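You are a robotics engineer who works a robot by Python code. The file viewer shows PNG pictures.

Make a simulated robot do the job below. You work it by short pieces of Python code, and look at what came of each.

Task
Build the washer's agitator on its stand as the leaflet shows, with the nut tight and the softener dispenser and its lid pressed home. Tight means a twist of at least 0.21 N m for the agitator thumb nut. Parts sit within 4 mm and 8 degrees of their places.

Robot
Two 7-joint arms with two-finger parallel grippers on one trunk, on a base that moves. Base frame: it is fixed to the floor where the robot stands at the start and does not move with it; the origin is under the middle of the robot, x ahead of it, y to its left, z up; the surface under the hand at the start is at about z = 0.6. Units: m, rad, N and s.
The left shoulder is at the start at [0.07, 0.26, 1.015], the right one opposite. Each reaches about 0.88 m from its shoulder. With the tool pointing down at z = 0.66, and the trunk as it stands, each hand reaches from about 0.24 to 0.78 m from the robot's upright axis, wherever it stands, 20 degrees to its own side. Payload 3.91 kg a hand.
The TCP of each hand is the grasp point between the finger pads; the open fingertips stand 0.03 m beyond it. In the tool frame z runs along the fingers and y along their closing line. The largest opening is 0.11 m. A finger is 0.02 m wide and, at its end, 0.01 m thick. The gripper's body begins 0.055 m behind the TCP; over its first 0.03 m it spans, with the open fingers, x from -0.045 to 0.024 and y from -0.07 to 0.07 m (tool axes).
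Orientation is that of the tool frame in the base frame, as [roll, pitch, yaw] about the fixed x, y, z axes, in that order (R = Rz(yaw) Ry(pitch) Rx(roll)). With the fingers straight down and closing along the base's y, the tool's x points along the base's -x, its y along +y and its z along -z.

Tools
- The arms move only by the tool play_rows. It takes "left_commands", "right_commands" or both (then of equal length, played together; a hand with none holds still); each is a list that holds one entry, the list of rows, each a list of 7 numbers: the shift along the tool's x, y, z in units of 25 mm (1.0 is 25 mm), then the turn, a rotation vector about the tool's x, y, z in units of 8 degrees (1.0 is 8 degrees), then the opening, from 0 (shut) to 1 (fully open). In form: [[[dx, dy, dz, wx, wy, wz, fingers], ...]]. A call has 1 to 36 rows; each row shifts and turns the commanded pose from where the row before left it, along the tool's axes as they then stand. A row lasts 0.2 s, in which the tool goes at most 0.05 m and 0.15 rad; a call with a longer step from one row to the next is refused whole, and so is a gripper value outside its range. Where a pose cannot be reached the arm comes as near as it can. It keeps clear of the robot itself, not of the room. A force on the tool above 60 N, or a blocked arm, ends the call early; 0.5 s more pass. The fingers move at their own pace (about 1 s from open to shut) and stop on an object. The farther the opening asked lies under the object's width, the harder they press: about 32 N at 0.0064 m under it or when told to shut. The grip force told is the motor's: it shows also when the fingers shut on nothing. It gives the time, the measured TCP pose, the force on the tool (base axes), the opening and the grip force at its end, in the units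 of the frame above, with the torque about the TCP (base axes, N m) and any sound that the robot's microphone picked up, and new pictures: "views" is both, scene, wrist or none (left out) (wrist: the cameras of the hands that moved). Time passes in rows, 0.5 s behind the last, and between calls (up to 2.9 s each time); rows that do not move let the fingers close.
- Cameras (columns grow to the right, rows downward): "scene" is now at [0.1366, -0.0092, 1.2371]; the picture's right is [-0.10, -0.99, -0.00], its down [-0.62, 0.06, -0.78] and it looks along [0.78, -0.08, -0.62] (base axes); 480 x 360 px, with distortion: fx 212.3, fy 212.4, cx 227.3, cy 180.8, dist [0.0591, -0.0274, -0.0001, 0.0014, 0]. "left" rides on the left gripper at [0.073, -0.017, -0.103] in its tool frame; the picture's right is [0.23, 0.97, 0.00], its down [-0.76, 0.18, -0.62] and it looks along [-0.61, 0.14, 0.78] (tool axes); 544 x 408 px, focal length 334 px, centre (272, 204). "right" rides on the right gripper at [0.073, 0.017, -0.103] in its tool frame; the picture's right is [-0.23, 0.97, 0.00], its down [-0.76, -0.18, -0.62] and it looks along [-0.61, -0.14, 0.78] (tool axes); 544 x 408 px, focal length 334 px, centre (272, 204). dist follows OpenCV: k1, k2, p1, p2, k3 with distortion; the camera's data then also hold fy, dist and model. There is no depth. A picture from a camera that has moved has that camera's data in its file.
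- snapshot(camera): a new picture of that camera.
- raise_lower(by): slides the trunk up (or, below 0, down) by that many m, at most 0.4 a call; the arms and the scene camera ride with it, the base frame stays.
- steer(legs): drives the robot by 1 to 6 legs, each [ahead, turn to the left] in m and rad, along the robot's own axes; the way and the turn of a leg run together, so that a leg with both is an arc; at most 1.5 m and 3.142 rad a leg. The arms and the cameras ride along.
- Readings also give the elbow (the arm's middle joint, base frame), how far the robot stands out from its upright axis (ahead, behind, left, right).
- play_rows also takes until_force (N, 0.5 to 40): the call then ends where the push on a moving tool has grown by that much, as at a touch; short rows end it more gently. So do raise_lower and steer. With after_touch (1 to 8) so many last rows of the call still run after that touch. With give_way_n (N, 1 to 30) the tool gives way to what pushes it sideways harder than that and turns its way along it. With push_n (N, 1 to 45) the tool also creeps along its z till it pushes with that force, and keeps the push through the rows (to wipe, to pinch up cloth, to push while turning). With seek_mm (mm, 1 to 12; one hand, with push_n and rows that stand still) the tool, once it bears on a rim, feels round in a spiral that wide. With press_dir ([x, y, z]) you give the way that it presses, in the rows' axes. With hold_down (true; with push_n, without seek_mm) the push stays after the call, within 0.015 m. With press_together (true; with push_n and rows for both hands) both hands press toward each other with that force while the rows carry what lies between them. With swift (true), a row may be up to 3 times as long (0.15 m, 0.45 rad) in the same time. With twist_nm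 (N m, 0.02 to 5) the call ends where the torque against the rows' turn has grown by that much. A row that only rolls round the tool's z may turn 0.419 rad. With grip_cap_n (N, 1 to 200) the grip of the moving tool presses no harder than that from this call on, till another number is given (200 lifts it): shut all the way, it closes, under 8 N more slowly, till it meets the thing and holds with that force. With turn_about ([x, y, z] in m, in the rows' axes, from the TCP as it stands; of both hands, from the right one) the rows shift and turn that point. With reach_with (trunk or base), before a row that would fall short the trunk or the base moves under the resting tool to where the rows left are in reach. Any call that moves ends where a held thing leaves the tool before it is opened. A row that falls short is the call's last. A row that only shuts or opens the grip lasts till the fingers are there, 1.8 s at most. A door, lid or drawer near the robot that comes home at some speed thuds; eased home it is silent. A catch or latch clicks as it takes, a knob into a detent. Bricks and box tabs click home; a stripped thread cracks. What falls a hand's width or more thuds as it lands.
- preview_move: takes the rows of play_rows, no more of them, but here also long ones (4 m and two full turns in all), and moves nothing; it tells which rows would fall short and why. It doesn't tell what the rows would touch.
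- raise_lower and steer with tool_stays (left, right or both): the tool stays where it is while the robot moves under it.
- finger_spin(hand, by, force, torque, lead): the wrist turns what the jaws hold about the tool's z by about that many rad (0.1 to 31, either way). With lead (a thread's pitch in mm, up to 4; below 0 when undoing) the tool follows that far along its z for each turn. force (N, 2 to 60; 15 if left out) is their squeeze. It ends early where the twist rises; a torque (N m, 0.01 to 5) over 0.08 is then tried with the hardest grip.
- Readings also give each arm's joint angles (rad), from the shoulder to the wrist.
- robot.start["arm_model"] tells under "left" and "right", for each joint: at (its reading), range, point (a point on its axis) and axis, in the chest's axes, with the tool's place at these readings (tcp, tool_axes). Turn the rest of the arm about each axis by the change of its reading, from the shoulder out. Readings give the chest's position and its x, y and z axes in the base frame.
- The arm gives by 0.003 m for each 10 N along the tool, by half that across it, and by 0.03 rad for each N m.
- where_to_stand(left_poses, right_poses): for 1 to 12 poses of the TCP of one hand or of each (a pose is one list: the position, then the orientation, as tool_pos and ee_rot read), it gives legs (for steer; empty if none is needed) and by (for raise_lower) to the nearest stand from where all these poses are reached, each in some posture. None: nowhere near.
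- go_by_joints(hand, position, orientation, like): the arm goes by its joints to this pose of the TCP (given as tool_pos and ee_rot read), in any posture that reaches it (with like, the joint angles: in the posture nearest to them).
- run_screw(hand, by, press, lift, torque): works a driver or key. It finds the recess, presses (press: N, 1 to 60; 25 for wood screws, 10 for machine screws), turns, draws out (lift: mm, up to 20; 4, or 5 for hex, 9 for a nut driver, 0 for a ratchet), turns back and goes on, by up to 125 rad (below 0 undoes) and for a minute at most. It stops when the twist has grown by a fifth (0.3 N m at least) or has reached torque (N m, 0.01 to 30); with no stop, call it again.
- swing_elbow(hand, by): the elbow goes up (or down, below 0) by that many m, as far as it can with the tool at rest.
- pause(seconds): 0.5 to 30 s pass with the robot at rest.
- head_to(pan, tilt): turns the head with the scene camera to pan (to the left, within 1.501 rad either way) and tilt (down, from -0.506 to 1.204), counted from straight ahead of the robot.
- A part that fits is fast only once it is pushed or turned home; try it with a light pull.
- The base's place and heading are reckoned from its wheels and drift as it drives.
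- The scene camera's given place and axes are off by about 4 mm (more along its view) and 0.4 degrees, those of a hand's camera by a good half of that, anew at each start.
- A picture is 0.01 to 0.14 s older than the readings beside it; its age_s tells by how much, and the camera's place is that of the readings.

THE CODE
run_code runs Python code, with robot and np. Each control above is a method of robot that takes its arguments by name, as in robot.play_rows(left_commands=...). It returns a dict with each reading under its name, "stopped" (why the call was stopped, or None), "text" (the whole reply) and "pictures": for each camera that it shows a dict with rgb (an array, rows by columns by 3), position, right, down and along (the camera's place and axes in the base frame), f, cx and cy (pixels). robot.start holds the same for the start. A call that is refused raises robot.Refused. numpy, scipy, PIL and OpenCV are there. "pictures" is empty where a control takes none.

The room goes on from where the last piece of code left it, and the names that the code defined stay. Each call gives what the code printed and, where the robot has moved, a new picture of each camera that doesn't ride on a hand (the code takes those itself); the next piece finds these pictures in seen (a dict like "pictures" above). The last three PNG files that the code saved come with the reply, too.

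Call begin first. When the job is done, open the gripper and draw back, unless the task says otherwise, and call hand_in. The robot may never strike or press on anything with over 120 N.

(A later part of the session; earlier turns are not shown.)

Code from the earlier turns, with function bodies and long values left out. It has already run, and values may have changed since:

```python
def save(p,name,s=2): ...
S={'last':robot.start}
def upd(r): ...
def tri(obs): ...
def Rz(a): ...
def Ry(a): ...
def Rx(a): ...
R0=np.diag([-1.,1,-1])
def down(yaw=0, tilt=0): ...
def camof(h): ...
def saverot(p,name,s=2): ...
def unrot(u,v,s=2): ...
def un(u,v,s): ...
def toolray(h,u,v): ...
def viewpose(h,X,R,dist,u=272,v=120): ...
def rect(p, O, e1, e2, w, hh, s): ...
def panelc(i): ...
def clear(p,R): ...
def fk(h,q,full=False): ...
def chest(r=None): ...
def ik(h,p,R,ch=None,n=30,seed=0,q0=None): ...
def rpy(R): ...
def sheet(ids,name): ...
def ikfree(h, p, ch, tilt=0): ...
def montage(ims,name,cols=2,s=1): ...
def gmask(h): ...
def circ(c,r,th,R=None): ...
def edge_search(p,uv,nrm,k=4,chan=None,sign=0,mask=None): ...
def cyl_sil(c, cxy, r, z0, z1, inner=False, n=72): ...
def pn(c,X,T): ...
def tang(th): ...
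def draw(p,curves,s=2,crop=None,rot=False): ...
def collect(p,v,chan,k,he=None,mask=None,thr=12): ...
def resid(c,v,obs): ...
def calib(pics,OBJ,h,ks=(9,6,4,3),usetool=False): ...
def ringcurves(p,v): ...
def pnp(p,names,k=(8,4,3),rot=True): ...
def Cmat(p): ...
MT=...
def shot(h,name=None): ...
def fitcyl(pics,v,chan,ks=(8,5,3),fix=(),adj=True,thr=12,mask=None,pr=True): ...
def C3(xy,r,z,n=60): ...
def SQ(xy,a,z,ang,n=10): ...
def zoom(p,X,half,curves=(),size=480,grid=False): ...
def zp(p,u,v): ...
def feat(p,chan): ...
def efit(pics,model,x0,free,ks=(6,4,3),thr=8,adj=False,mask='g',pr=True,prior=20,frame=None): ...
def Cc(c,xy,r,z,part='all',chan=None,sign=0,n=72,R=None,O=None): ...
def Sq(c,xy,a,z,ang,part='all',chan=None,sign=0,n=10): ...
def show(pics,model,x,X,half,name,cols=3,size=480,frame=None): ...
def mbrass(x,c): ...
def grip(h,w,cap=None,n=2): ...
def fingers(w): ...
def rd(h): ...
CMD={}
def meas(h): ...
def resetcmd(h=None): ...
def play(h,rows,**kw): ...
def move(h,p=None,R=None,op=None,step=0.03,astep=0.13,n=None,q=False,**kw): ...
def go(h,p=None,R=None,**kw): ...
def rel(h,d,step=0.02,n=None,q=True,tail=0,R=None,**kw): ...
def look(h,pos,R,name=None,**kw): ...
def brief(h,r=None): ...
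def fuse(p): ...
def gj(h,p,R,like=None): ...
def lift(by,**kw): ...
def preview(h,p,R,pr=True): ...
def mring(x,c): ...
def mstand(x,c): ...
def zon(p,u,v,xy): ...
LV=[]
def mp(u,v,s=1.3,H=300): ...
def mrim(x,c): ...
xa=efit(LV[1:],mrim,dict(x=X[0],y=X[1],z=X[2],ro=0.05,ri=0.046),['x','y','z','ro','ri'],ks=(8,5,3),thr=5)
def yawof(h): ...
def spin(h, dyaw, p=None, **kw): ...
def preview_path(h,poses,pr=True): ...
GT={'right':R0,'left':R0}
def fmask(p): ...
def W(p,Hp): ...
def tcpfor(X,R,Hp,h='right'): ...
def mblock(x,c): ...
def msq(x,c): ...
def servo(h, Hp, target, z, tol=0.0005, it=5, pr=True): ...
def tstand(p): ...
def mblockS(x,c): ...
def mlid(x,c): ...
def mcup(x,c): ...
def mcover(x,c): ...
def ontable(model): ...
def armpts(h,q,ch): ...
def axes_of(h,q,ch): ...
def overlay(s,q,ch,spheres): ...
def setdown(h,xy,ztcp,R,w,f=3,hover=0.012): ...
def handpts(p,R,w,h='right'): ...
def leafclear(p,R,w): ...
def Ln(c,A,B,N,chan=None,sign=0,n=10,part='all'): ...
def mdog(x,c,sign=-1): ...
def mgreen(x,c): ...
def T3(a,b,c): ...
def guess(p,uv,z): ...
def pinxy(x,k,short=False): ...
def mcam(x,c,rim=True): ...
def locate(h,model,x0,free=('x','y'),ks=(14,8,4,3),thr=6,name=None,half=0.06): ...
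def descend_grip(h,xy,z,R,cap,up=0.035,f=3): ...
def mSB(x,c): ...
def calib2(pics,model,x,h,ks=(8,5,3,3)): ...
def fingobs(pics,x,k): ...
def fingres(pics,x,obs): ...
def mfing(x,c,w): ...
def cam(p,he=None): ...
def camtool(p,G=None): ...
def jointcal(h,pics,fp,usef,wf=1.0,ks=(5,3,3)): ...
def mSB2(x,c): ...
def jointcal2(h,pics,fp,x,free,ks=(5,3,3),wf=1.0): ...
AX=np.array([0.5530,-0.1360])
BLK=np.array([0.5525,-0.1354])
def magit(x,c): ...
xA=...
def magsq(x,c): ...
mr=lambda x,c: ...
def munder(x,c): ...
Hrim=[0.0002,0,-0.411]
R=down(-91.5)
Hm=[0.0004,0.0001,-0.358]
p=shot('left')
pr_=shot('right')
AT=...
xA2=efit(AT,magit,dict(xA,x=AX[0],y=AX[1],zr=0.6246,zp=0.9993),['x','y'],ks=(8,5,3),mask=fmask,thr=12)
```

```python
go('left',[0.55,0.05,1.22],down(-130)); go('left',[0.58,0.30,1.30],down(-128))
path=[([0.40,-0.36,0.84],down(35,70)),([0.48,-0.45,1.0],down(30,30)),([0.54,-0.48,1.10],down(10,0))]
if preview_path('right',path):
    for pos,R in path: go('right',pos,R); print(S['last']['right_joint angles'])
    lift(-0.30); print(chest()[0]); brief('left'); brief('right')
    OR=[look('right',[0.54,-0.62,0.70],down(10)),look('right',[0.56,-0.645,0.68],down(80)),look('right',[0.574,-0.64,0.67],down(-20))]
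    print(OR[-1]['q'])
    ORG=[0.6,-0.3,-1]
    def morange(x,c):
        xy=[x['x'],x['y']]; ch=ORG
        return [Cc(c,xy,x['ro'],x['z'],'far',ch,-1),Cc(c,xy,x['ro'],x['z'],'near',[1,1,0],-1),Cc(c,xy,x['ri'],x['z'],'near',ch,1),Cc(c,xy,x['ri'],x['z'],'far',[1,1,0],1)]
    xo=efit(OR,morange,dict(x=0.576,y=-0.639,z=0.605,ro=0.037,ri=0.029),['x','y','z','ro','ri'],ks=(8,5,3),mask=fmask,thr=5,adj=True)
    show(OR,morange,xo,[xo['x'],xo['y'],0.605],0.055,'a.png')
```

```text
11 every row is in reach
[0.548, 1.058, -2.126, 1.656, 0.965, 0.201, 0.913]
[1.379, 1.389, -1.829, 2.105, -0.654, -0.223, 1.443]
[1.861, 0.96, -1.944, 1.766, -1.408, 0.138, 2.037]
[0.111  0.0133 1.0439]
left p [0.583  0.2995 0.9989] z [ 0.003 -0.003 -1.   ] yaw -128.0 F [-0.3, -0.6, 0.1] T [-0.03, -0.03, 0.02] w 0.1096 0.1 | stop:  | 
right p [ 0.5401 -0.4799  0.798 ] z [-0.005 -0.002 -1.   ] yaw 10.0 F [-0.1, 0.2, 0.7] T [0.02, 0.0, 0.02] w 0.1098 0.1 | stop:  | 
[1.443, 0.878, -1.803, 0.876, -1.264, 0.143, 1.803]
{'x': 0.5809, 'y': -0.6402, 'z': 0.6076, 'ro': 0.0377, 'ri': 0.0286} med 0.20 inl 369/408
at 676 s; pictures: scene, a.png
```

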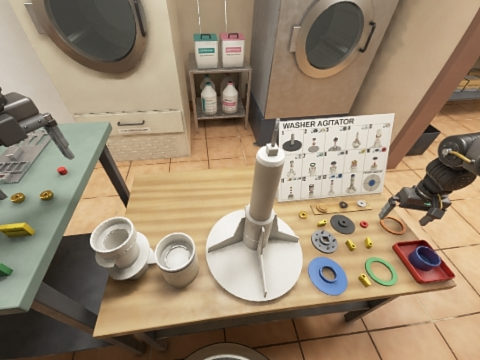

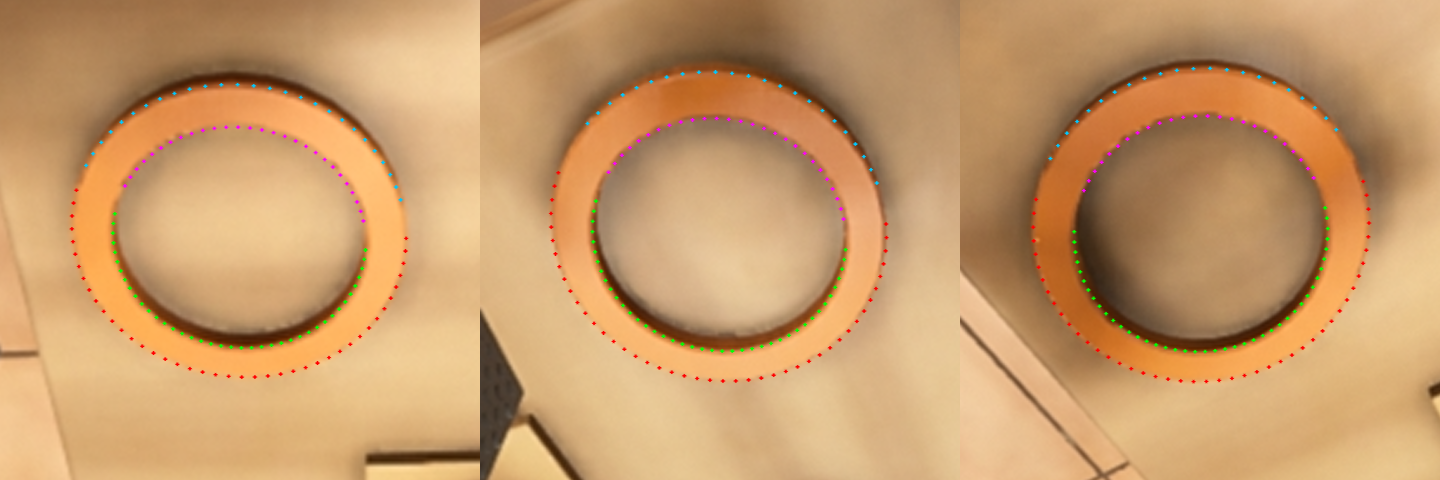

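```python
R=down(0); grip('right',0.09)
go('right',[xo['x'],xo['y'],0.655],R)
z0=descend_grip('right',[xo['x'],xo['y']],0.6318,R,20,up=0.05)
go('right',[0.56,-0.50,0.80],down(30))
p=shot('right','h_or')
xh=efit([p],mring,dict(x=0,y=0,z=0.6068-z0,t=0.0065,ro=0.0377,ri=0.0288),['x','y','z','ri'],mask=fmask,frame='H',ks=(5,3))
show([p],mring,xh,[0,0,-0.025],0.055,'a.png',size=600,frame='H')
lift(0.32); print(chest()[0]); brief('left'); brief('right')
for phi in (-35,-50,-65):
    Rl=down(phi,90); print(phi)
    for z in (1.02,0.83):
        for o in ik('left',np.r_[AX-Rl[:2,2]*0.015,z],Rl,n=14): print('  ',z,'%.2f'%o[0],o[1],o[2])
print(S['last']['left_joint angles'])
```

```text
right p [ 0.5827 -0.6401  0.6328] z [ 0.002  0.002 -1.   ] yaw 0.0 F [0.1, 0.22, 0.06] T [0.03, -0.01, 0.01] w 0.075 18.1 | stop:  | 
{'x': -0.001, 'y': 0.0, 'z': -0.0268, 'ri': 0.029} med 0.18 inl 116/122
[0.1119 0.0129 1.3608]
left p [0.5835 0.2993 1.3189] z [ 0.003 -0.004 -1.   ] yaw -128.0 F [0.1, -0.4, -0.6] T [0.02, 0.01, 0.0] w 0.1096 0.0 | stop:  | 
right p [ 0.5602 -0.4992  1.1219] z [ 0.001 -0.003 -1.   ] yaw 30.1 F [-0.8, -0.1, -1.0] T [0.01, 0.0, 0.01] w 0.075 18.1 | stop:  | 
-35
   1.02 0.48 [ 0.1058  0.0741 -1.1884  1.8068  0.7424 -0.2373 -0.0455] [0.2705 0.2518 0.9846]
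   1.02 0.35 [-0.0987 -0.0511 -0.8706  1.8279  0.4082 -0.171  -0.1914] [0.1961 0.2201 0.9839]
   1.02 0.00 [ 1.3844 -0.3494 -2.5656  1.8215 -0.5351 -1.9468  3.002 ] [0.5332 0.0661 1.2705]
   0.83 0.33 [ 0.2847 -0.072  -1.6779  0.8141  1.1197  0.0226  0.763 ] [0.3121 0.1876 0.9997]
   0.83 0.33 [ 0.0848 -0.0743 -1.1112  0.9944  0.6978  0.3459  0.331 ] [0.2563 0.1981 0.988 ]
-50
   1.02 0.65 [ 0.2338  0.2479 -1.2079  1.8561  0.4707 -0.2613  0.2109] [0.3254 0.3097 0.9995]
   1.02 0.40 [-0.0962 -0.0063 -0.6318  1.8667 -0.0972 -0.2267 -0.0404] [0.2051 0.2413 0.9818]
   1.02 0.00 [ 1.3507 -0.3404 -2.5656  1.7839 -1.2752 -2.0071 -2.6022] [0.5317 0.0695 1.2588]
   0.83 0.48 [ 0.1755  0.0763 -1.1889  1.0853  0.482   0.3554  0.3925] [0.2964 0.2487 0.9891]
   0.83 0.03 [-0.0317 -0.3665  0.224   0.9695 -0.9068  0.1574 -0.7733] [0.2191 0.1295 1.0042]
-65
   1.02 0.68 [ 0.285   0.3291 -1.0613  1.8359  0.0538 -0.1417  0.4008] [0.3502 0.3383 1.013 ]
   1.02 0.56 [ 0.0826  0.1624 -0.6748  1.8307 -0.3134 -0.1575  0.2378] [0.2803 0.2935 0.9875]
   0.83 0.56 [ 0.2686  0.1567 -1.174   1.081   0.1847  0.4681  0.3961] [0.3348 0.274  0.9993]
   0.83 0.38 [ 0.0993 -0.0212 -0.4725  1.0273 -0.5618  0.3973 -0.2089] [0.2805 0.2286 0.9873]
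   0.83 0.00 [ 0.7796 -0.4014  2.3862  0.7095  1.2625 -1.3818  2.1723] [0.4326 0.0983 1.0913]
[2.613, 0.782, -2.29, 2.08, -1.328, 0.637, 0.6]
at 691 s; pictures: scene, a.png
```

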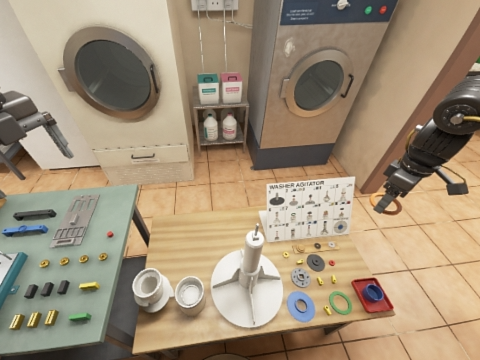

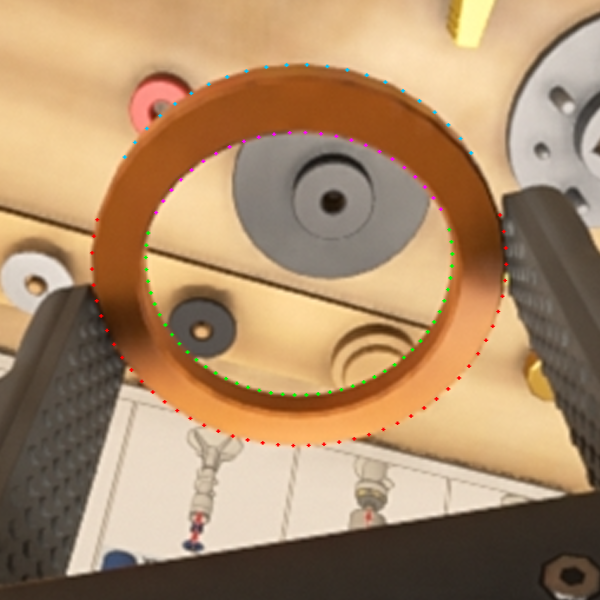

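```python
Rl=down(-50,90); fl=Rl[:,2].copy()
path=[([0.52,0.20,1.22],down(-70,30)),([0.48,0.05,1.12],down(-50,65)),(np.r_[AX,1.03]-fl*0.14,Rl)]
ok=preview_path('left',path)
if ok:
    for pos,R in path: go('left',pos,R); print(S['last']['left_joint angles'],S['last']['left_elbow'])
    grip('left',0.098)
    R=down(40); Ho=[xh['x'],xh['y'],xh['z']-0.00325]
    go('right',[0.555,-0.30,1.16],R); go('right',tcpfor(np.r_[AX,1.10],R,Ho),R)
    r=move('right',tcpfor(np.r_[AX,1.020],R,Ho),R,step=0.008,until_force=3)
    p=shot('right'); pl=shot('left')
    xT=efit([p],lambda x,c:magit(x,c)[1:],dict(xA2),['x','y'],ks=(5,3),mask=fmask,thr=8); print(W(p,Ho))
    montage([zoom(p,np.r_[AX,1.02],0.06,[C3(AX,xA['rp'],0.9993),SQ(AX,0.018,1.016,-1.3,4),C3(AX,0.003,1.072,12)],700),zoom(pl,np.r_[AX,1.02],0.08,[C3(W(p,Ho)[:2],0.0377,W(p,Ho)[2])],700)[::-1,::-1]],'a.png',cols=2)
```

```text
13 left hand would fall short: row 6, 7, 8, 9, 10, 11, 12, 13 (row 6: joint 3, 4 at its end (1 is at the shoulder); short by 0.011 m and 0.07 rad; another posture of the arm reaches the last pose; with reach_with the robot looks for a place from which the rows are in reach)
at 691 s; pictures: scene
```

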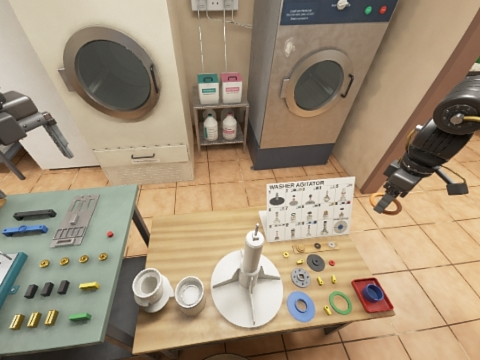

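```python
cands=[[([0.55,0.15,1.10],down(-70,0)),([0.50,0.02,1.01],down(-55,45)),(np.r_[AX,1.02]-fl*0.14,Rl)],
[([0.58,0.12,1.10],down(-70,0)),([0.56,0.02,1.02],down(-45,50)),([0.50,-0.02,1.0],down(-45,85)),(np.r_[AX,1.02]-fl*0.14,Rl)]]
for path in cands:
    ok=preview_path('left',path+[(np.r_[AX,1.02]-fl*0.015,Rl),(np.r_[AX,0.83]-fl*0.015,Rl)])
    if ok: break
if ok:
    for pos,R in path: go('left',pos,R); print(S['last']['left_joint angles'],S['last']['left_elbow'])
    grip('left',0.098)
    R=down(40); Ho=[xh['x'],xh['y'],xh['z']-0.00325]
    go('right',[0.555,-0.30,1.16],R); go('right',tcpfor(np.r_[AX,1.10],R,Ho),R)
    r=move('right',tcpfor(np.r_[AX,1.020],R,Ho),R,step=0.008,until_force=3)
    p=shot('right'); pl=shot('left')
    xT=efit([p],lambda x,c:magit(x,c)[1:],dict(xA2),['x','y'],ks=(5,3),mask=fmask,thr=8); print(W(p,Ho))
    montage([zoom(p,np.r_[AX,1.02],0.06,[C3(AX,xA['rp'],0.9993),SQ(AX,0.018,1.016,-1.3,4),C3(AX,0.003,1.072,12)],700),zoom(pl,np.r_[AX,1.02],0.08,[C3(W(p,Ho)[:2],0.0377,W(p,Ho)[2])],700)[::-1,::-1]],'a.png',cols=2)
```

```text
22 every row is in reach
[1.955, 0.464, -2.147, 2.244, -1.056, 0.038, 2.183] [0.5672, 0.3532, 1.4794]
[1.162, 0.606, -1.904, 2.365, -0.353, -1.084, 1.676] [0.5414, 0.4059, 1.2249]
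[0.161, 0.518, -1.466, 2.122, 0.747, -0.183, 0.117] [0.3011, 0.4099, 1.0253]
right p [ 0.5554 -0.1338  1.0519] z [ 0.001  0.004 -1.   ] yaw 39.8 F [-0.3, 1.3, -0.3] T [0.05, -0.01, 0.02] w 0.075 17.4 | stop:  | 
{'x': 0.5499, 'y': -0.1366} med 0.32 inl 13/17
[ 0.5547 -0.1342  1.0217]
at 706 s; pictures: scene, a.png
```

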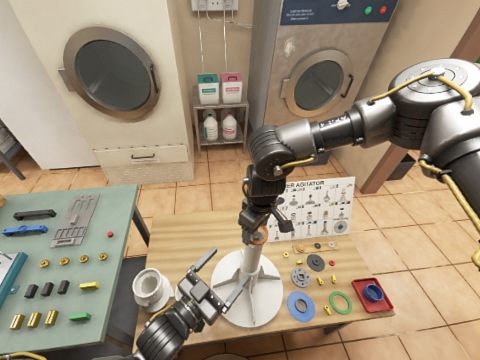

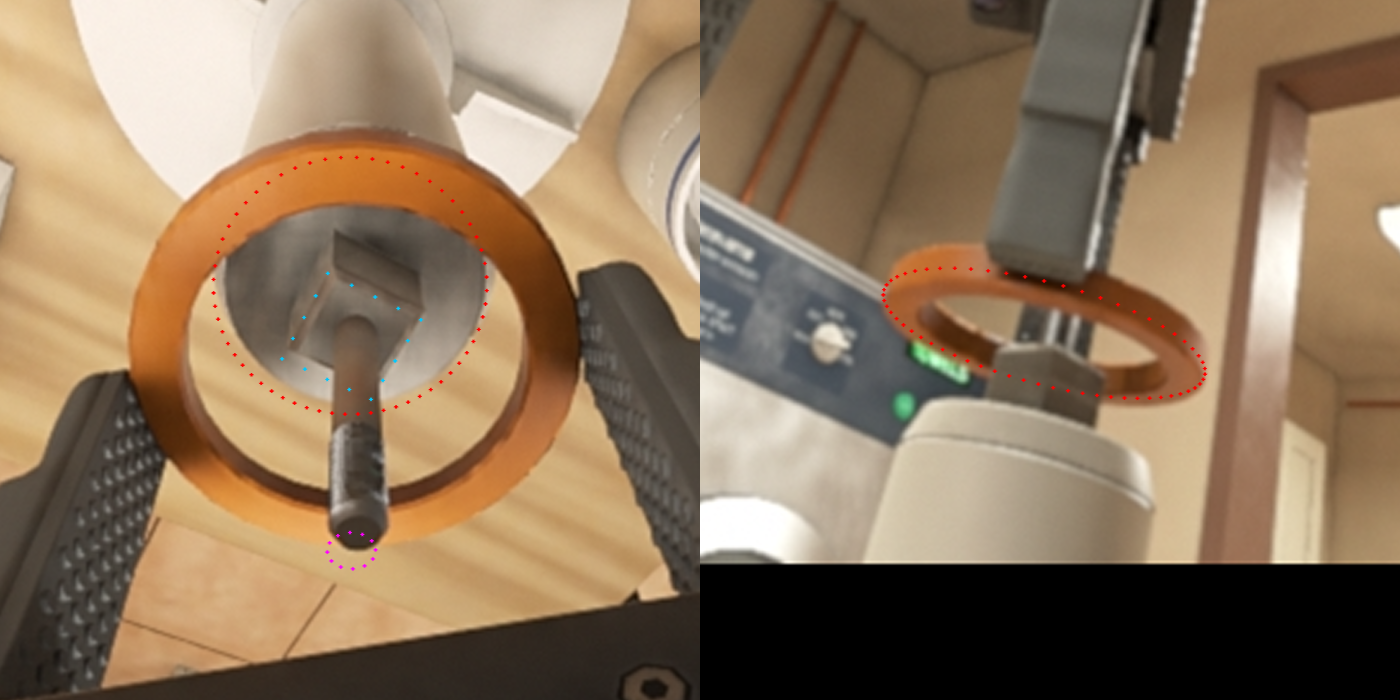

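```python
rc=W(p,Ho)
tl=rc-fl*0.018+[0,0,0.003]
print(preview('left',tl,Rl))
r=move('left',tl-fl*0.04,Rl,step=0.01,until_force=3)
r=move('left',tl,Rl,step=0.005,until_force=3)
pl=shot('left'); p=shot('right'); print(pl['tp'],W(p,Ho))
montage([p['rgb'][:300],pl['rgb'][:300][::-1,::-1]],'a.png',s=1.35)
```

```text
every row is in reach
True
left p [ 0.5139 -0.0899  1.0253] z [ 0.643 -0.766 -0.003] yaw -50.0 F [-0.1, -1.1, -0.7] T [-0.01, -0.02, 0.02] w 0.0987 0.0 | stop:  | 
left p [ 0.5429 -0.1209  1.0267] z [ 0.643 -0.766 -0.001] yaw -50.0 F [0.6, -0.1, -0.1] T [0.01, -0.02, 0.01] w 0.0987 0.1 | stop:  | 
[ 0.5426 -0.1212  1.0265] [ 0.5549 -0.1343  1.0223]
at 712 s; pictures: scene, a.png
```

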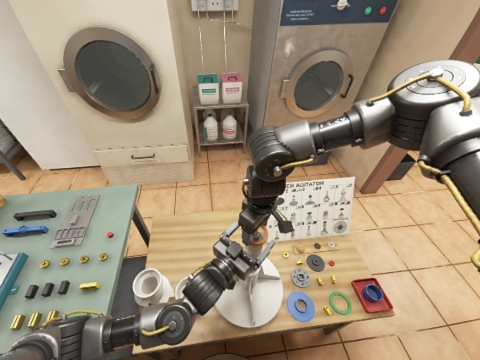

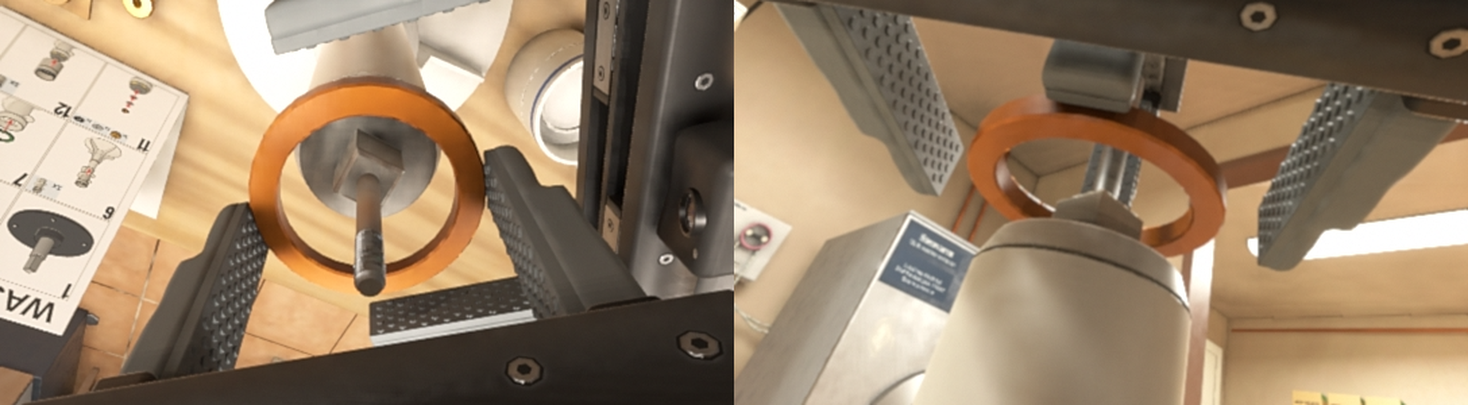

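```python
GT['left']=down(0,90)
def mringU(x,c):
    xy=[x['x'],x['y']]; z1=x['z']; z0=x['z']-x['t']
    return [Cc(c,xy,x['ro'],z0,'far'),Cc(c,xy,x['ro'],z0,'near'),Cc(c,xy,x['ri'],z0,'all')]
xl_=efit([pl],mringU,dict(x=0.018,y=0,z=-0.001,t=0.0065,ro=0.0377,ri=0.029),['x','y','z'],frame='H',mask=fmask,ks=(5,3,2.5))
show([pl],mringU,xl_,[0.018,0,-0.004],0.06,'a.png',size=600,frame='H')
if abs(xl_['y'])>0.0008 and abs(xl_['y'])<0.005: rel('left',Rz(-50)@[0,xl_['y'],0],n=2)
grip('left',0.0,cap=20,n=4); brief('left'); brief('right')
if abs(S['last']['left_grip_width']-0.075)<0.003:
    grip('right',0.088,n=3); brief('left')
    r=move('right',CMD['right'][0]+[0,0,0.075],step=0.008,until_force=3)
    grip('right',0.11)
    p=shot('right'); pl=shot('left')
    xl_=efit([pl],mringU,dict(xl_,y=0),['x','y','z'],frame='H',mask=fmask,ks=(5,3,2.5))
    montage([p['rgb'][:300],pl['rgb'][:300][::-1,::-1]],'b.png',s=1.35)
```

```text
{'x': 0.0185, 'y': -0.0002, 'z': -0.0001} med 0.31 inl 73/97
left p [ 0.5427 -0.12    1.025 ] z [ 0.643 -0.766  0.003] yaw -50.0 F [0.36, 0.12, -0.01] T [0.02, -0.03, -0.01] w 0.075 17.0 | stop:  | 
right p [ 0.5553 -0.1338  1.0523] z [ 0.002  0.004 -1.   ] yaw 39.7 F [-0.3, 0.19, -0.1] T [-0.01, 0.01, 0.0] w 0.075 17.9 | stop:  | 
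left p [ 0.5427 -0.12    1.025 ] z [ 0.643 -0.765  0.003] yaw -49.9 F [0.03, -0.17, 0.18] T [0.01, -0.01, -0.01] w 0.075 17.1 | stop:  | 
right p [ 0.5549 -0.1349  1.1269] z [ 0.002  0.003 -1.   ] yaw 39.7 F [0.1, -0.3, 0.4] T [-0.02, -0.01, 0.0] w 0.0882 0.0 | stop:  | 
{'x': 0.0199, 'y': 0.0, 'z': 0.0013} med 0.37 inl 60/76
at 720 s; pictures: scene, a.png, b.png
```

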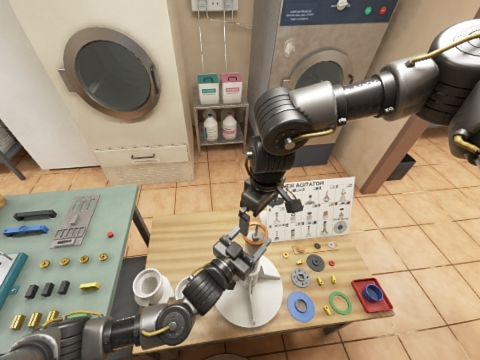

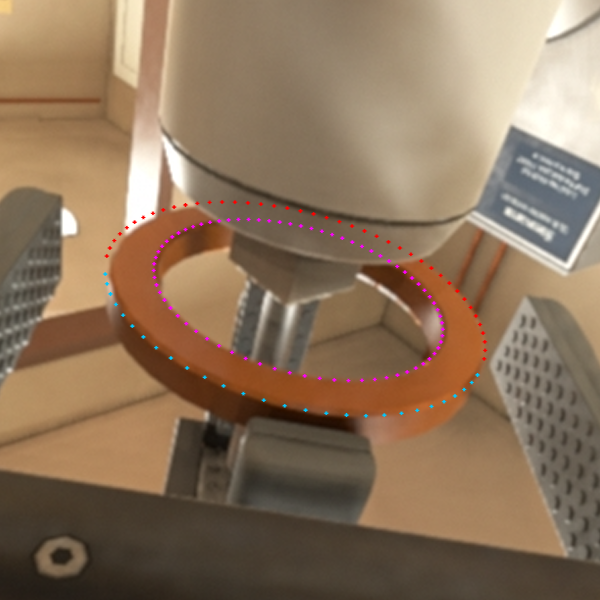

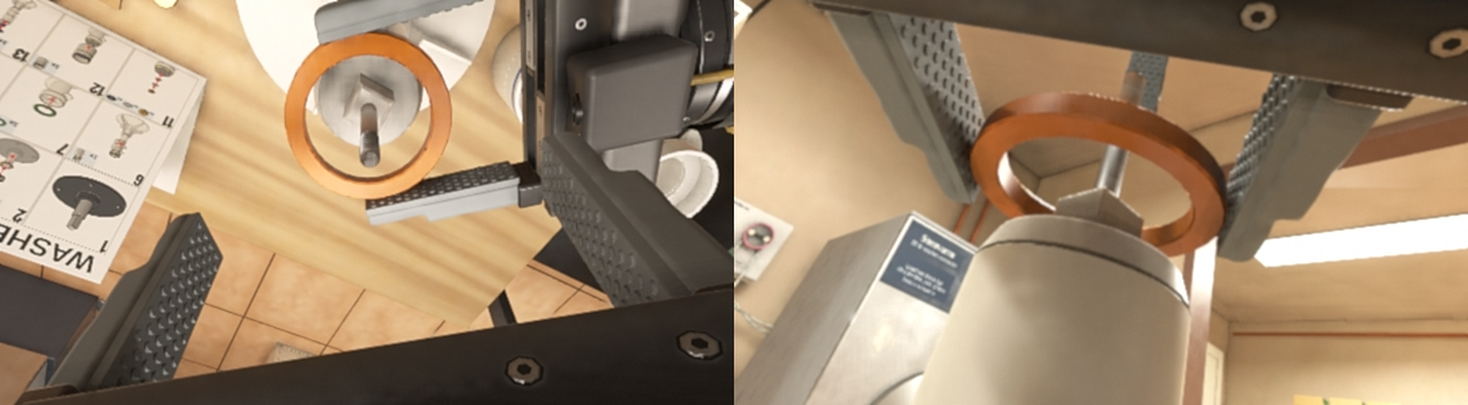

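```python
def topview(h,xy,zc,yaw,tilt=-22):
    R=down(yaw,tilt); return np.r_[xy,zc]-R@MT[h][0],R
t,R=topview('right',AX,1.27,60); print(t,preview('right',t,R))
go('right',CMD['right'][0]+[0,0,0.03]); go('right',t,R)
rel('left',[0,0,-0.012],n=3,until_force=3)
def ringpost(name=None):
    p=shot('right')
    xr=efit([p],lambda x,c:[Cc(c,[x['x'],x['y']],x['ri'],x['z'],'all',ORG,1),Cc(c,[x['x'],x['y']],x['ro'],x['z'],'all',ORG,-1)],dict(x=AX[0],y=AX[1],z=meas('left')[0][2],ri=0.029,ro=0.0377),['x','y','ri','ro'],ks=(8,4,3),mask=fmask)
    xs=efit([p],lambda x,c:[Cc(c,[x['x'],x['y']],x['r'],1.07,'all',[1,1,1],1,n=24)],dict(x=AX[0]-0.001,y=AX[1],r=0.004),['x','y','r'],ks=(5,3),mask=fmask)
    if name: montage([zoom(p,np.r_[AX,1.01],0.05,[C3([xr['x'],xr['y']],xr['ri'],xr['z']),C3([xs['x'],xs['y']],xs['r'],1.07,12),C3([xs['x'],xs['y']],0.0275,0.993),SQ([xs['x'],xs['y']],0.018,1.016,-1.3,4)],800)],name,cols=1)
    return np.array([xs['x']-xr['x'],xs['y']-xr['y']]),p
d,p=ringpost('a.png'); print(d)
```

```text
every row is in reach
[ 0.5823 -0.1191  1.1476] True
{'x': 0.555, 'y': -0.1343, 'ri': 0.0283, 'ro': 0.038} med 0.20 inl 112/136
{'x': 0.5516, 'y': -0.1361, 'r': 0.004} med 0.11 inl 24/24
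[-0.0034 -0.0018]
at 723 s; pictures: scene, a.png
```

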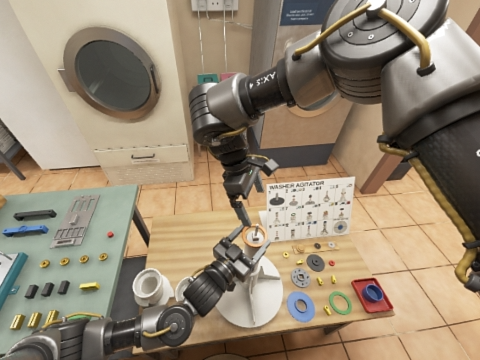

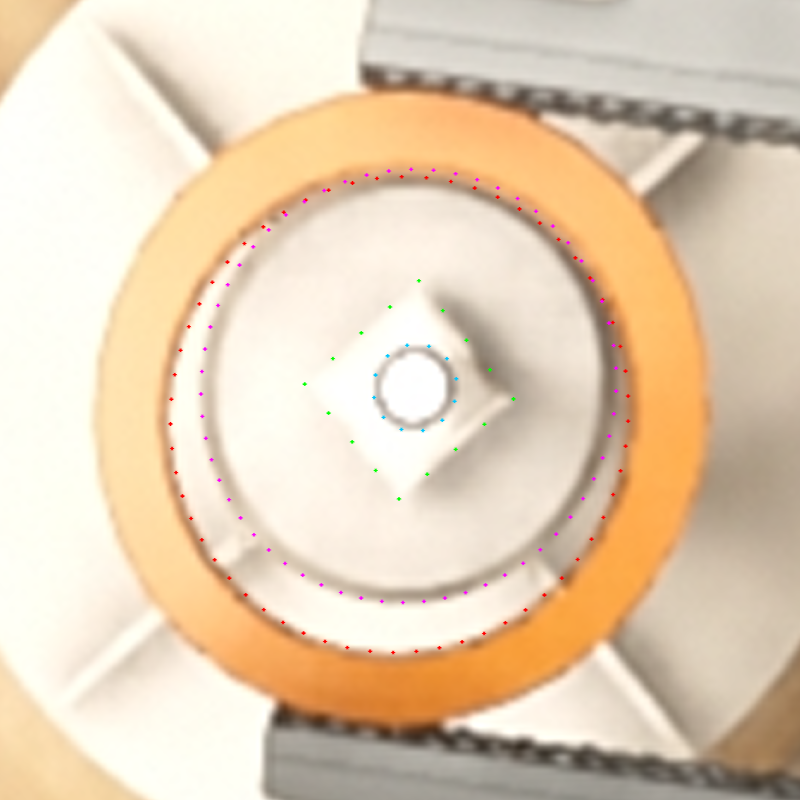

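```python
for i in range(3):
    rel('left',np.r_[d*0.9,0],n=2,tail=1); d,p=ringpost(); print(d)
    if np.linalg.norm(d)<0.0006: break
r=rel('left',[0,0,-0.035],n=14,until_force=3,q=False)
if not r['stopped']:
    r=rel('left',[0,0,-0.12],n=30,until_force=4,q=False)
pl=shot('left'); p=shot('right')
montage([p['rgb'][:300],pl['rgb'][:300][::-1,::-1]],'a.png',s=1.35)
```

```text
{'x': 0.5522, 'y': -0.1364, 'ri': 0.0282, 'ro': 0.0379} med 0.16 inl 129/141
{'x': 0.5518, 'y': -0.1367, 'r': 0.004} med 0.06 inl 24/24
[-0.0005 -0.0003]
left p [ 0.541  -0.1218  0.9778] z [ 0.644 -0.765  0.003] yaw -49.9 F [1.5, -0.4, -0.4] T [0.01, 0.01, 0.02] w 0.075 17.3 | stop:  | 
left p [ 0.5394 -0.1232  0.8578] z [ 0.645 -0.765  0.003] yaw -49.9 F [0.8, 0.0, -0.6] T [0.02, -0.01, -0.02] w 0.075 17.6 | stop:  |
at 734 s; pictures: scene, a.png
```

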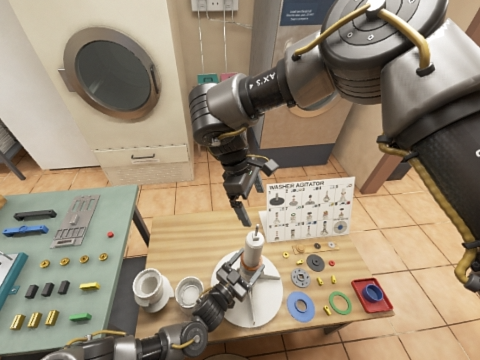

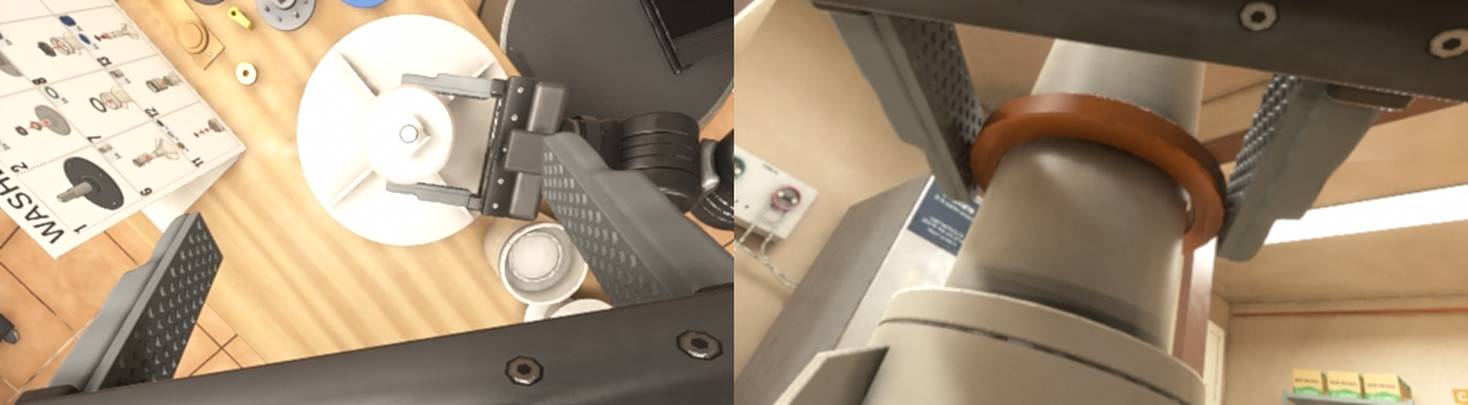

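```python
r=rel('left',[0,0,-0.055],n=28,until_force=3.5,q=False)
pl=shot('left'); p=shot('right')
montage([p['rgb'][:300],pl['rgb'][:300][::-1,::-1]],'a.png',s=1.35)
```

```text
left p [ 0.5385 -0.1226  0.8152] z [ 0.644 -0.765  0.004] yaw -49.9 F [0.6, 0.0, 0.7] T [-0.04, -0.04, 0.01] w 0.075 17.5 | stop: stopped in row 24 (left hand): the force on the tool changed by as much as was asked; the commanded pose now lies on the row's line, as far along as the tool got |
at 740 s; pictures: scene, a.png
```

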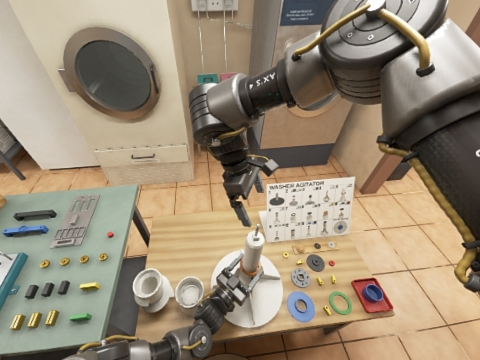

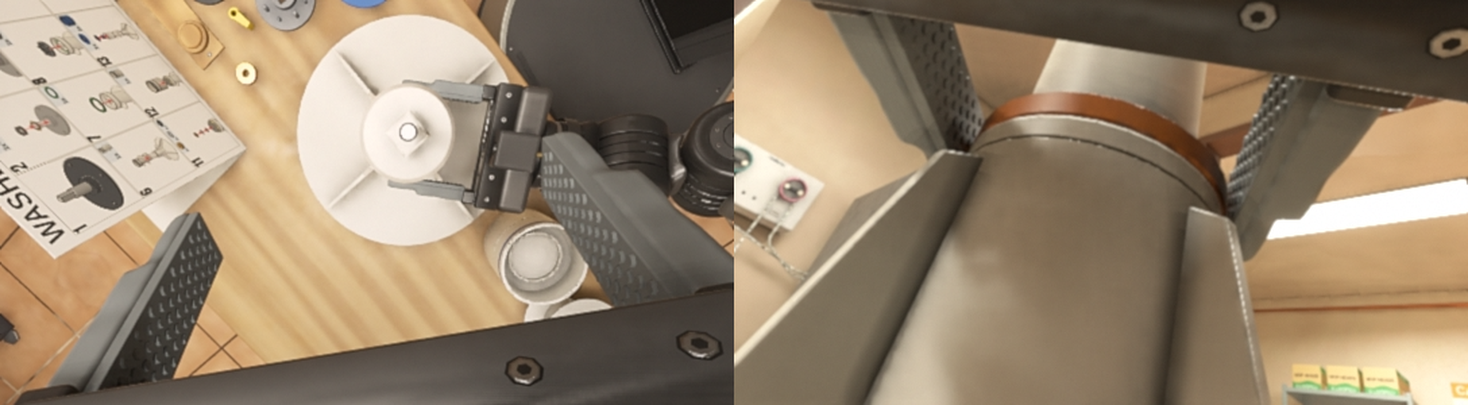

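```python
grip('left',0.098,n=3); brief('left')
rel('left',[0,0,0.015],n=3)
r=rel('left',-fl*0.09,n=9,until_force=3)
pl=shot('left'); saverot(pl,'a.png',1)
GT['left']=R0
go('right',[0.56,-0.30,1.18],down(40)); go('right',[0.55,-0.42,1.2],down(30))
path=[(np.r_[AX,1.02]-fl*0.14,Rl),([0.50,0.02,1.01],down(-55,45)),([0.55,0.15,1.05],down(-70,0)),([0.55,0.21,0.92],down(-70,0))]
if preview_path('left',path):
    for pos,R in path: go('left',pos,R); print(S['last']['left_joint angles'],S['last']['left_elbow'])
    grip('left',0.11)
    AU=[look('left',[0.55,0.22,0.90],down(-40)),look('left',[0.55,0.215,0.90],down(-130)),look('left',[0.55,0.215,0.90],down(-200))]
    xa2=efit(AU,mrim,dict(xa,x=0.551,y=0.227),['x','y','z','ro','ri'],ks=(10,5,3),thr=5,mask=fmask)
    show(AU,mrim,xa2,[xa2['x'],xa2['y'],0.77],0.08,'b.png')
```

```text
left p [ 0.5392 -0.1207  0.8156] z [ 0.644 -0.765  0.005] yaw -49.9 F [-0.05, 0.11, 0.32] T [0.04, 0.01, 0.0] w 0.098 0.2 | stop:  | 
16 every row is in reach
[0.152, 0.517, -1.44, 2.124, 0.717, -0.192, 0.124] [0.2935, 0.4075, 1.0217]
[1.127, 0.606, -1.831, 2.358, -0.44, -1.08, 1.703] [0.5387, 0.4057, 1.2131]
[1.775, 0.473, -2.093, 2.18, -1.115, -0.08, 2.133] [0.5791, 0.3563, 1.4204]
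[1.487, 0.618, -2.168, 1.997, -0.995, -0.312, 1.801] [0.5647, 0.4094, 1.3149]
{'x': 0.5497, 'y': 0.2246, 'z': 0.7988, 'ro': 0.0468, 'ri': 0.0424} med 0.41 inl 292/376
at 768 s; pictures: scene, a.png, b.png
```

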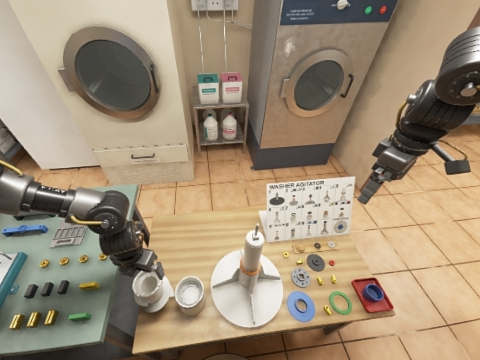

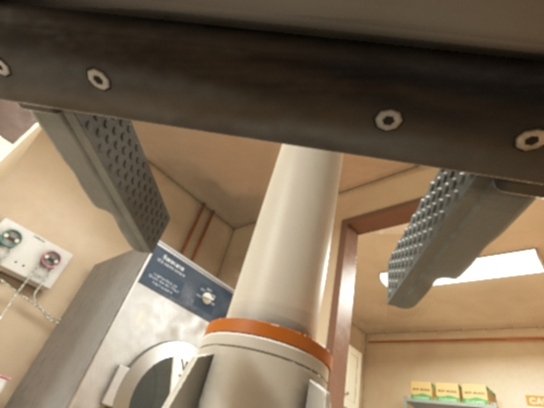

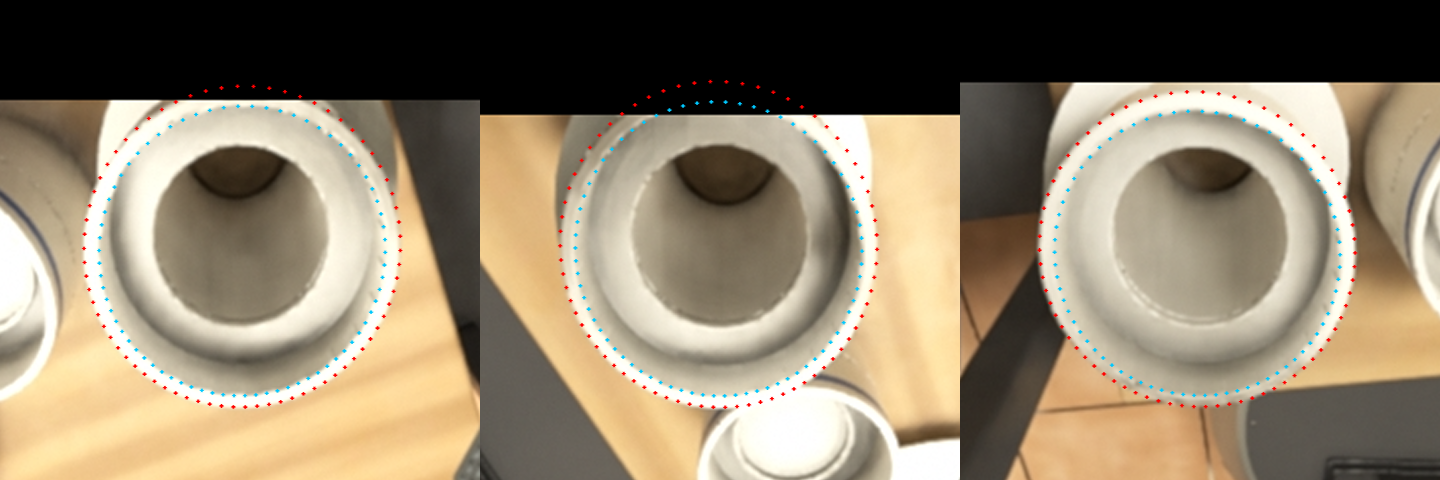

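```python
X,e=tri([(cam(LV[1]),*mp(1098,211)),(cam(LV[2]),*mp(257,560))]); v=X[:2]-[0.5517,0.2218]; ang_f=np.degrees(np.arctan2(v[1],v[0])); print(X,e,ang_f,np.linalg.norm(v))
R=down(-100); AUP=np.array([xa2['x'],xa2['y']])
go('left',np.r_[AUP,0.90],R)
go('left',np.r_[AUP,0.845],R,step=0.01)
p=shot('left'); x=efit([p],mrim,xa2,['x','y'],ks=(5,3),thr=5,mask=fmask); print(p['tp'])
show([p],mrim,x,np.r_[AUP,0.80],0.08,'a.png',size=700)
```

```text
[0.4903 0.2162 0.7616] [0.0005917700013448559, 0.000591770001344859] -174.7446142457179 0.061646360733430904
{'x': 0.5493, 'y': 0.224} med 0.60 inl 66/129
[0.5497 0.2238 0.8462]
at 773 s; pictures: scene, a.png
```

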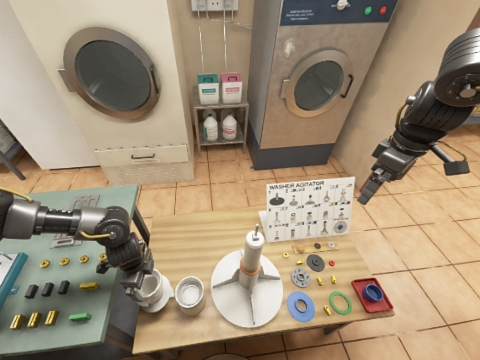

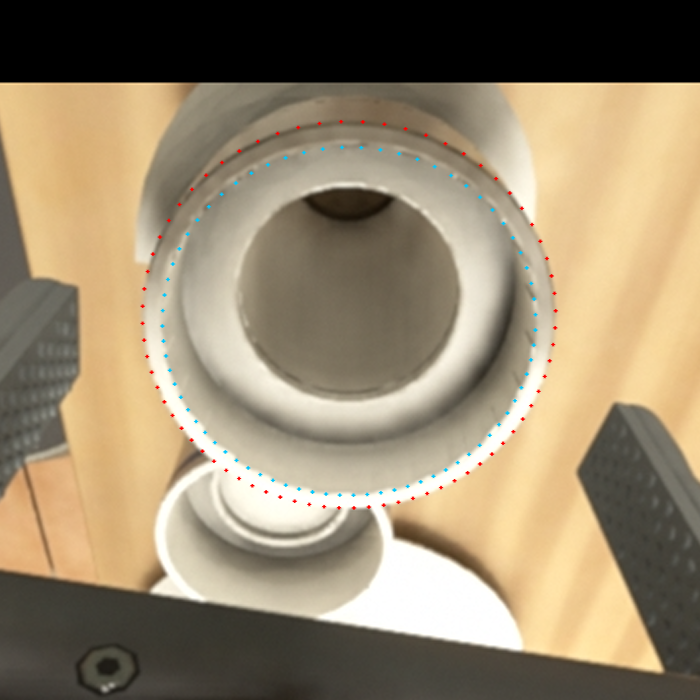

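```python
r=move('left',[0.5494,0.2241,0.815],R,step=0.004,until_force=2.5)
assert not r['stopped']
grip('left',0.0,cap=200,n=4); brief('left'); zU0=meas('left')[0][2]
p0=shot('left','aug_table')
S['fload']=5
rel('left',[0,0,0.02],n=8,tail=3); brief('left')
r=rel('left',[0,-0.005,0.11],n=14,until_force=4,q=False)
p=shot('left','aug_up')
def maug(x,c):
    xy=[x['x'],x['y']]
    return [Cc(c,xy,x['ro'],x['z'],'far'),Cc(c,xy,x['rb'],x['zf'],'all',[1,1,1],1)]
xh=efit([p],maug,dict(x=0,y=0,z=0.798-zU0,ro=0.047,rb=0.0285,zf=0.774-zU0),['x','y','z','rb','zf'],frame='H',mask=fmask,ks=(6,3),prior=200)
montage([p0['rgb'][:300],p['rgb'][:300]],'a.png',s=1.3)
show([p],maug,xh,[0,0,-0.03],0.07,'b.png',size=600,frame='H')
```

```text
left p [0.55   0.2245 0.8155] z [-0.003  0.004 -1.   ] yaw -100.0 F [0.5, -0.8, 0.2] T [0.03, 0.01, 0.01] w 0.1102 0.0 | stop:  | 
left p [0.5495 0.2241 0.8157] z [ 0.001  0.003 -1.   ] yaw -100.0 F [0.12, -0.21, 0.06] T [0.01, 0.01, 0.02] w 0.0923 32.0 | stop:  | 
left p [0.5497 0.2223 0.8355] z [ 0.003  0.001 -1.   ] yaw -100.0 F [-0.05, 0.09, -2.26] T [-0.02, 0.0, 0.02] w 0.0923 31.4 | stop:  | 
left p [0.5505 0.2198 0.9465] z [ 0.003  0.003 -1.   ] yaw -100.1 F [-0.4, -0.6, -3.4] T [0.01, 0.0, -0.01] w 0.0923 32.1 | stop:  | 
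{'x': 0.0004, 'y': 0.0004, 'z': -0.0177, 'rb': 0.0294, 'zf': -0.0454} med 0.11 inl 87/94
at 784 s; pictures: scene, a.png, b.png
```

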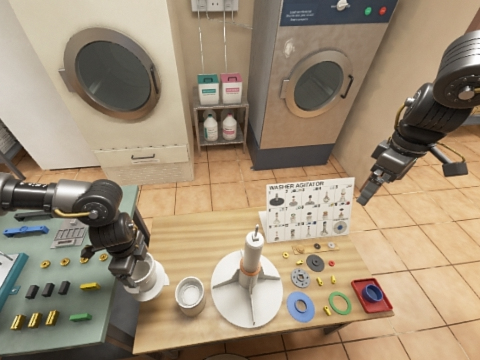

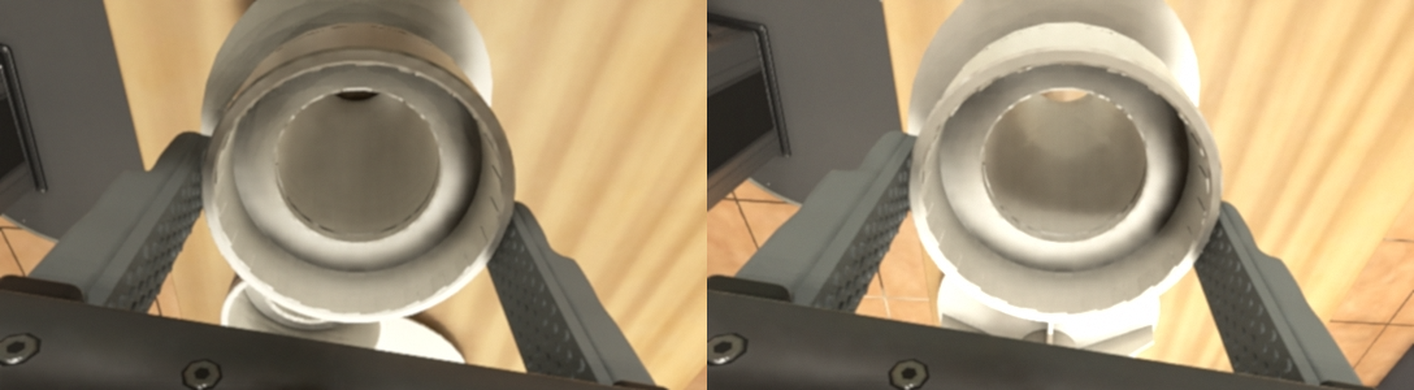

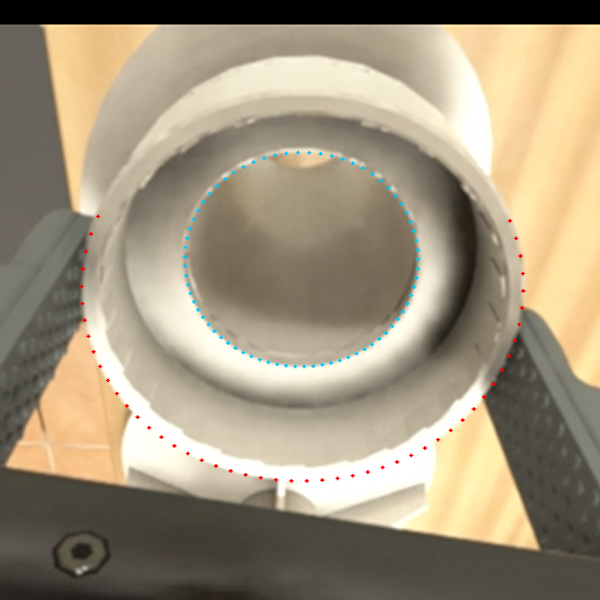

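```python
R=down(-106.5); Hu=[0.0004,0.0003,-0.2157]; PX=np.array([0.5523,-0.1358])
go('left',[0.55,0.18,1.12],R,step=0.02)
lift(0.06); print(chest()[0])
print(preview_path('left',[([0.55,0.10,1.315],R),(np.r_[PX,1.315],R),(np.r_[PX,1.03],R)]))
go('left',[0.55,0.10,1.315],R,step=0.02)
go('left',np.r_[PX,1.315],R,step=0.015)
r=move('left',np.r_[PX,1.225],R,step=0.006,until_force=2.5)
p,d=servo('left',Hu,lambda p:PX,1.006,tol=0.0008)
Rs=down(80,75); ts=np.r_[AX,1.05]-Rs[:,2]*0.17
print(preview('right',ts,Rs))
save(p,'a.png',1)
```

```text
[0.1113 0.0134 1.4235]
12 every row is in reach
True
left p [ 0.5507 -0.137   1.2275] z [ 0.006 -0.003 -1.   ] yaw -106.4 F [0.8, -0.2, -2.8] T [-0.01, 0.0, -0.04] w 0.0923 32.0 | stop:  | 
  servo [ 0.55  2.14 -6.51]
  servo [-0.41  0.74 -2.09]
  servo [-0.69 -0.33 -1.01]
every row is in reach
True
at 800 s; pictures: scene, a.png
```

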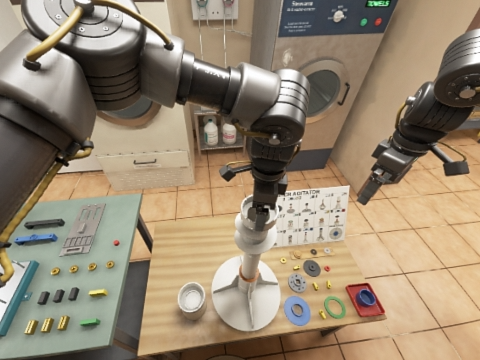

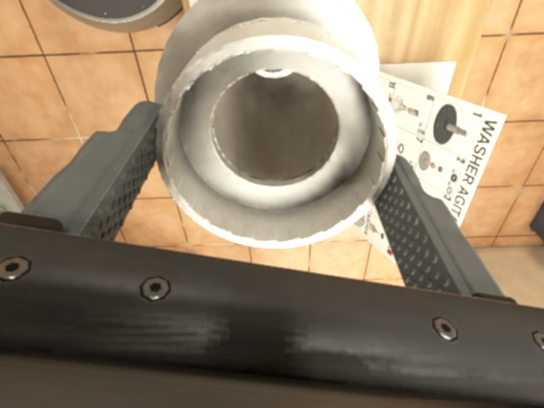

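```python
r=rel('left',[0,0,-0.025],n=16,until_force=2.5,q=False)
if not r['stopped']:
    r=rel('left',[0,0,-0.08],n=20,until_force=4,q=False)
if not r['stopped']:
    r=rel('left',[0,0,-0.07],n=20,until_force=4,q=False)
p=shot('left'); print(W(p,Hu)); save(p,'a.png',1)
```

```text
left p [ 0.5501 -0.1353  1.1968] z [ 0.005 -0.003 -1.   ] yaw -106.4 F [0.3, 0.1, -1.8] T [-0.02, 0.01, -0.03] w 0.0923 31.7 | stop:  | 
left p [ 0.5514 -0.1349  1.1163] z [ 0.004 -0.002 -1.   ] yaw -106.4 F [-1.3, -0.5, -2.4] T [0.02, -0.02, -0.02] w 0.0923 32.1 | stop:  | 
left p [ 0.5503 -0.1351  1.0467] z [ 0.005 -0.004 -1.   ] yaw -106.5 F [0.3, -0.9, -2.9] T [-0.03, 0.01, -0.02] w 0.0923 31.2 | stop:  | 
[ 0.5516 -0.1361  0.8312]
at 813 s; pictures: scene, a.png
```

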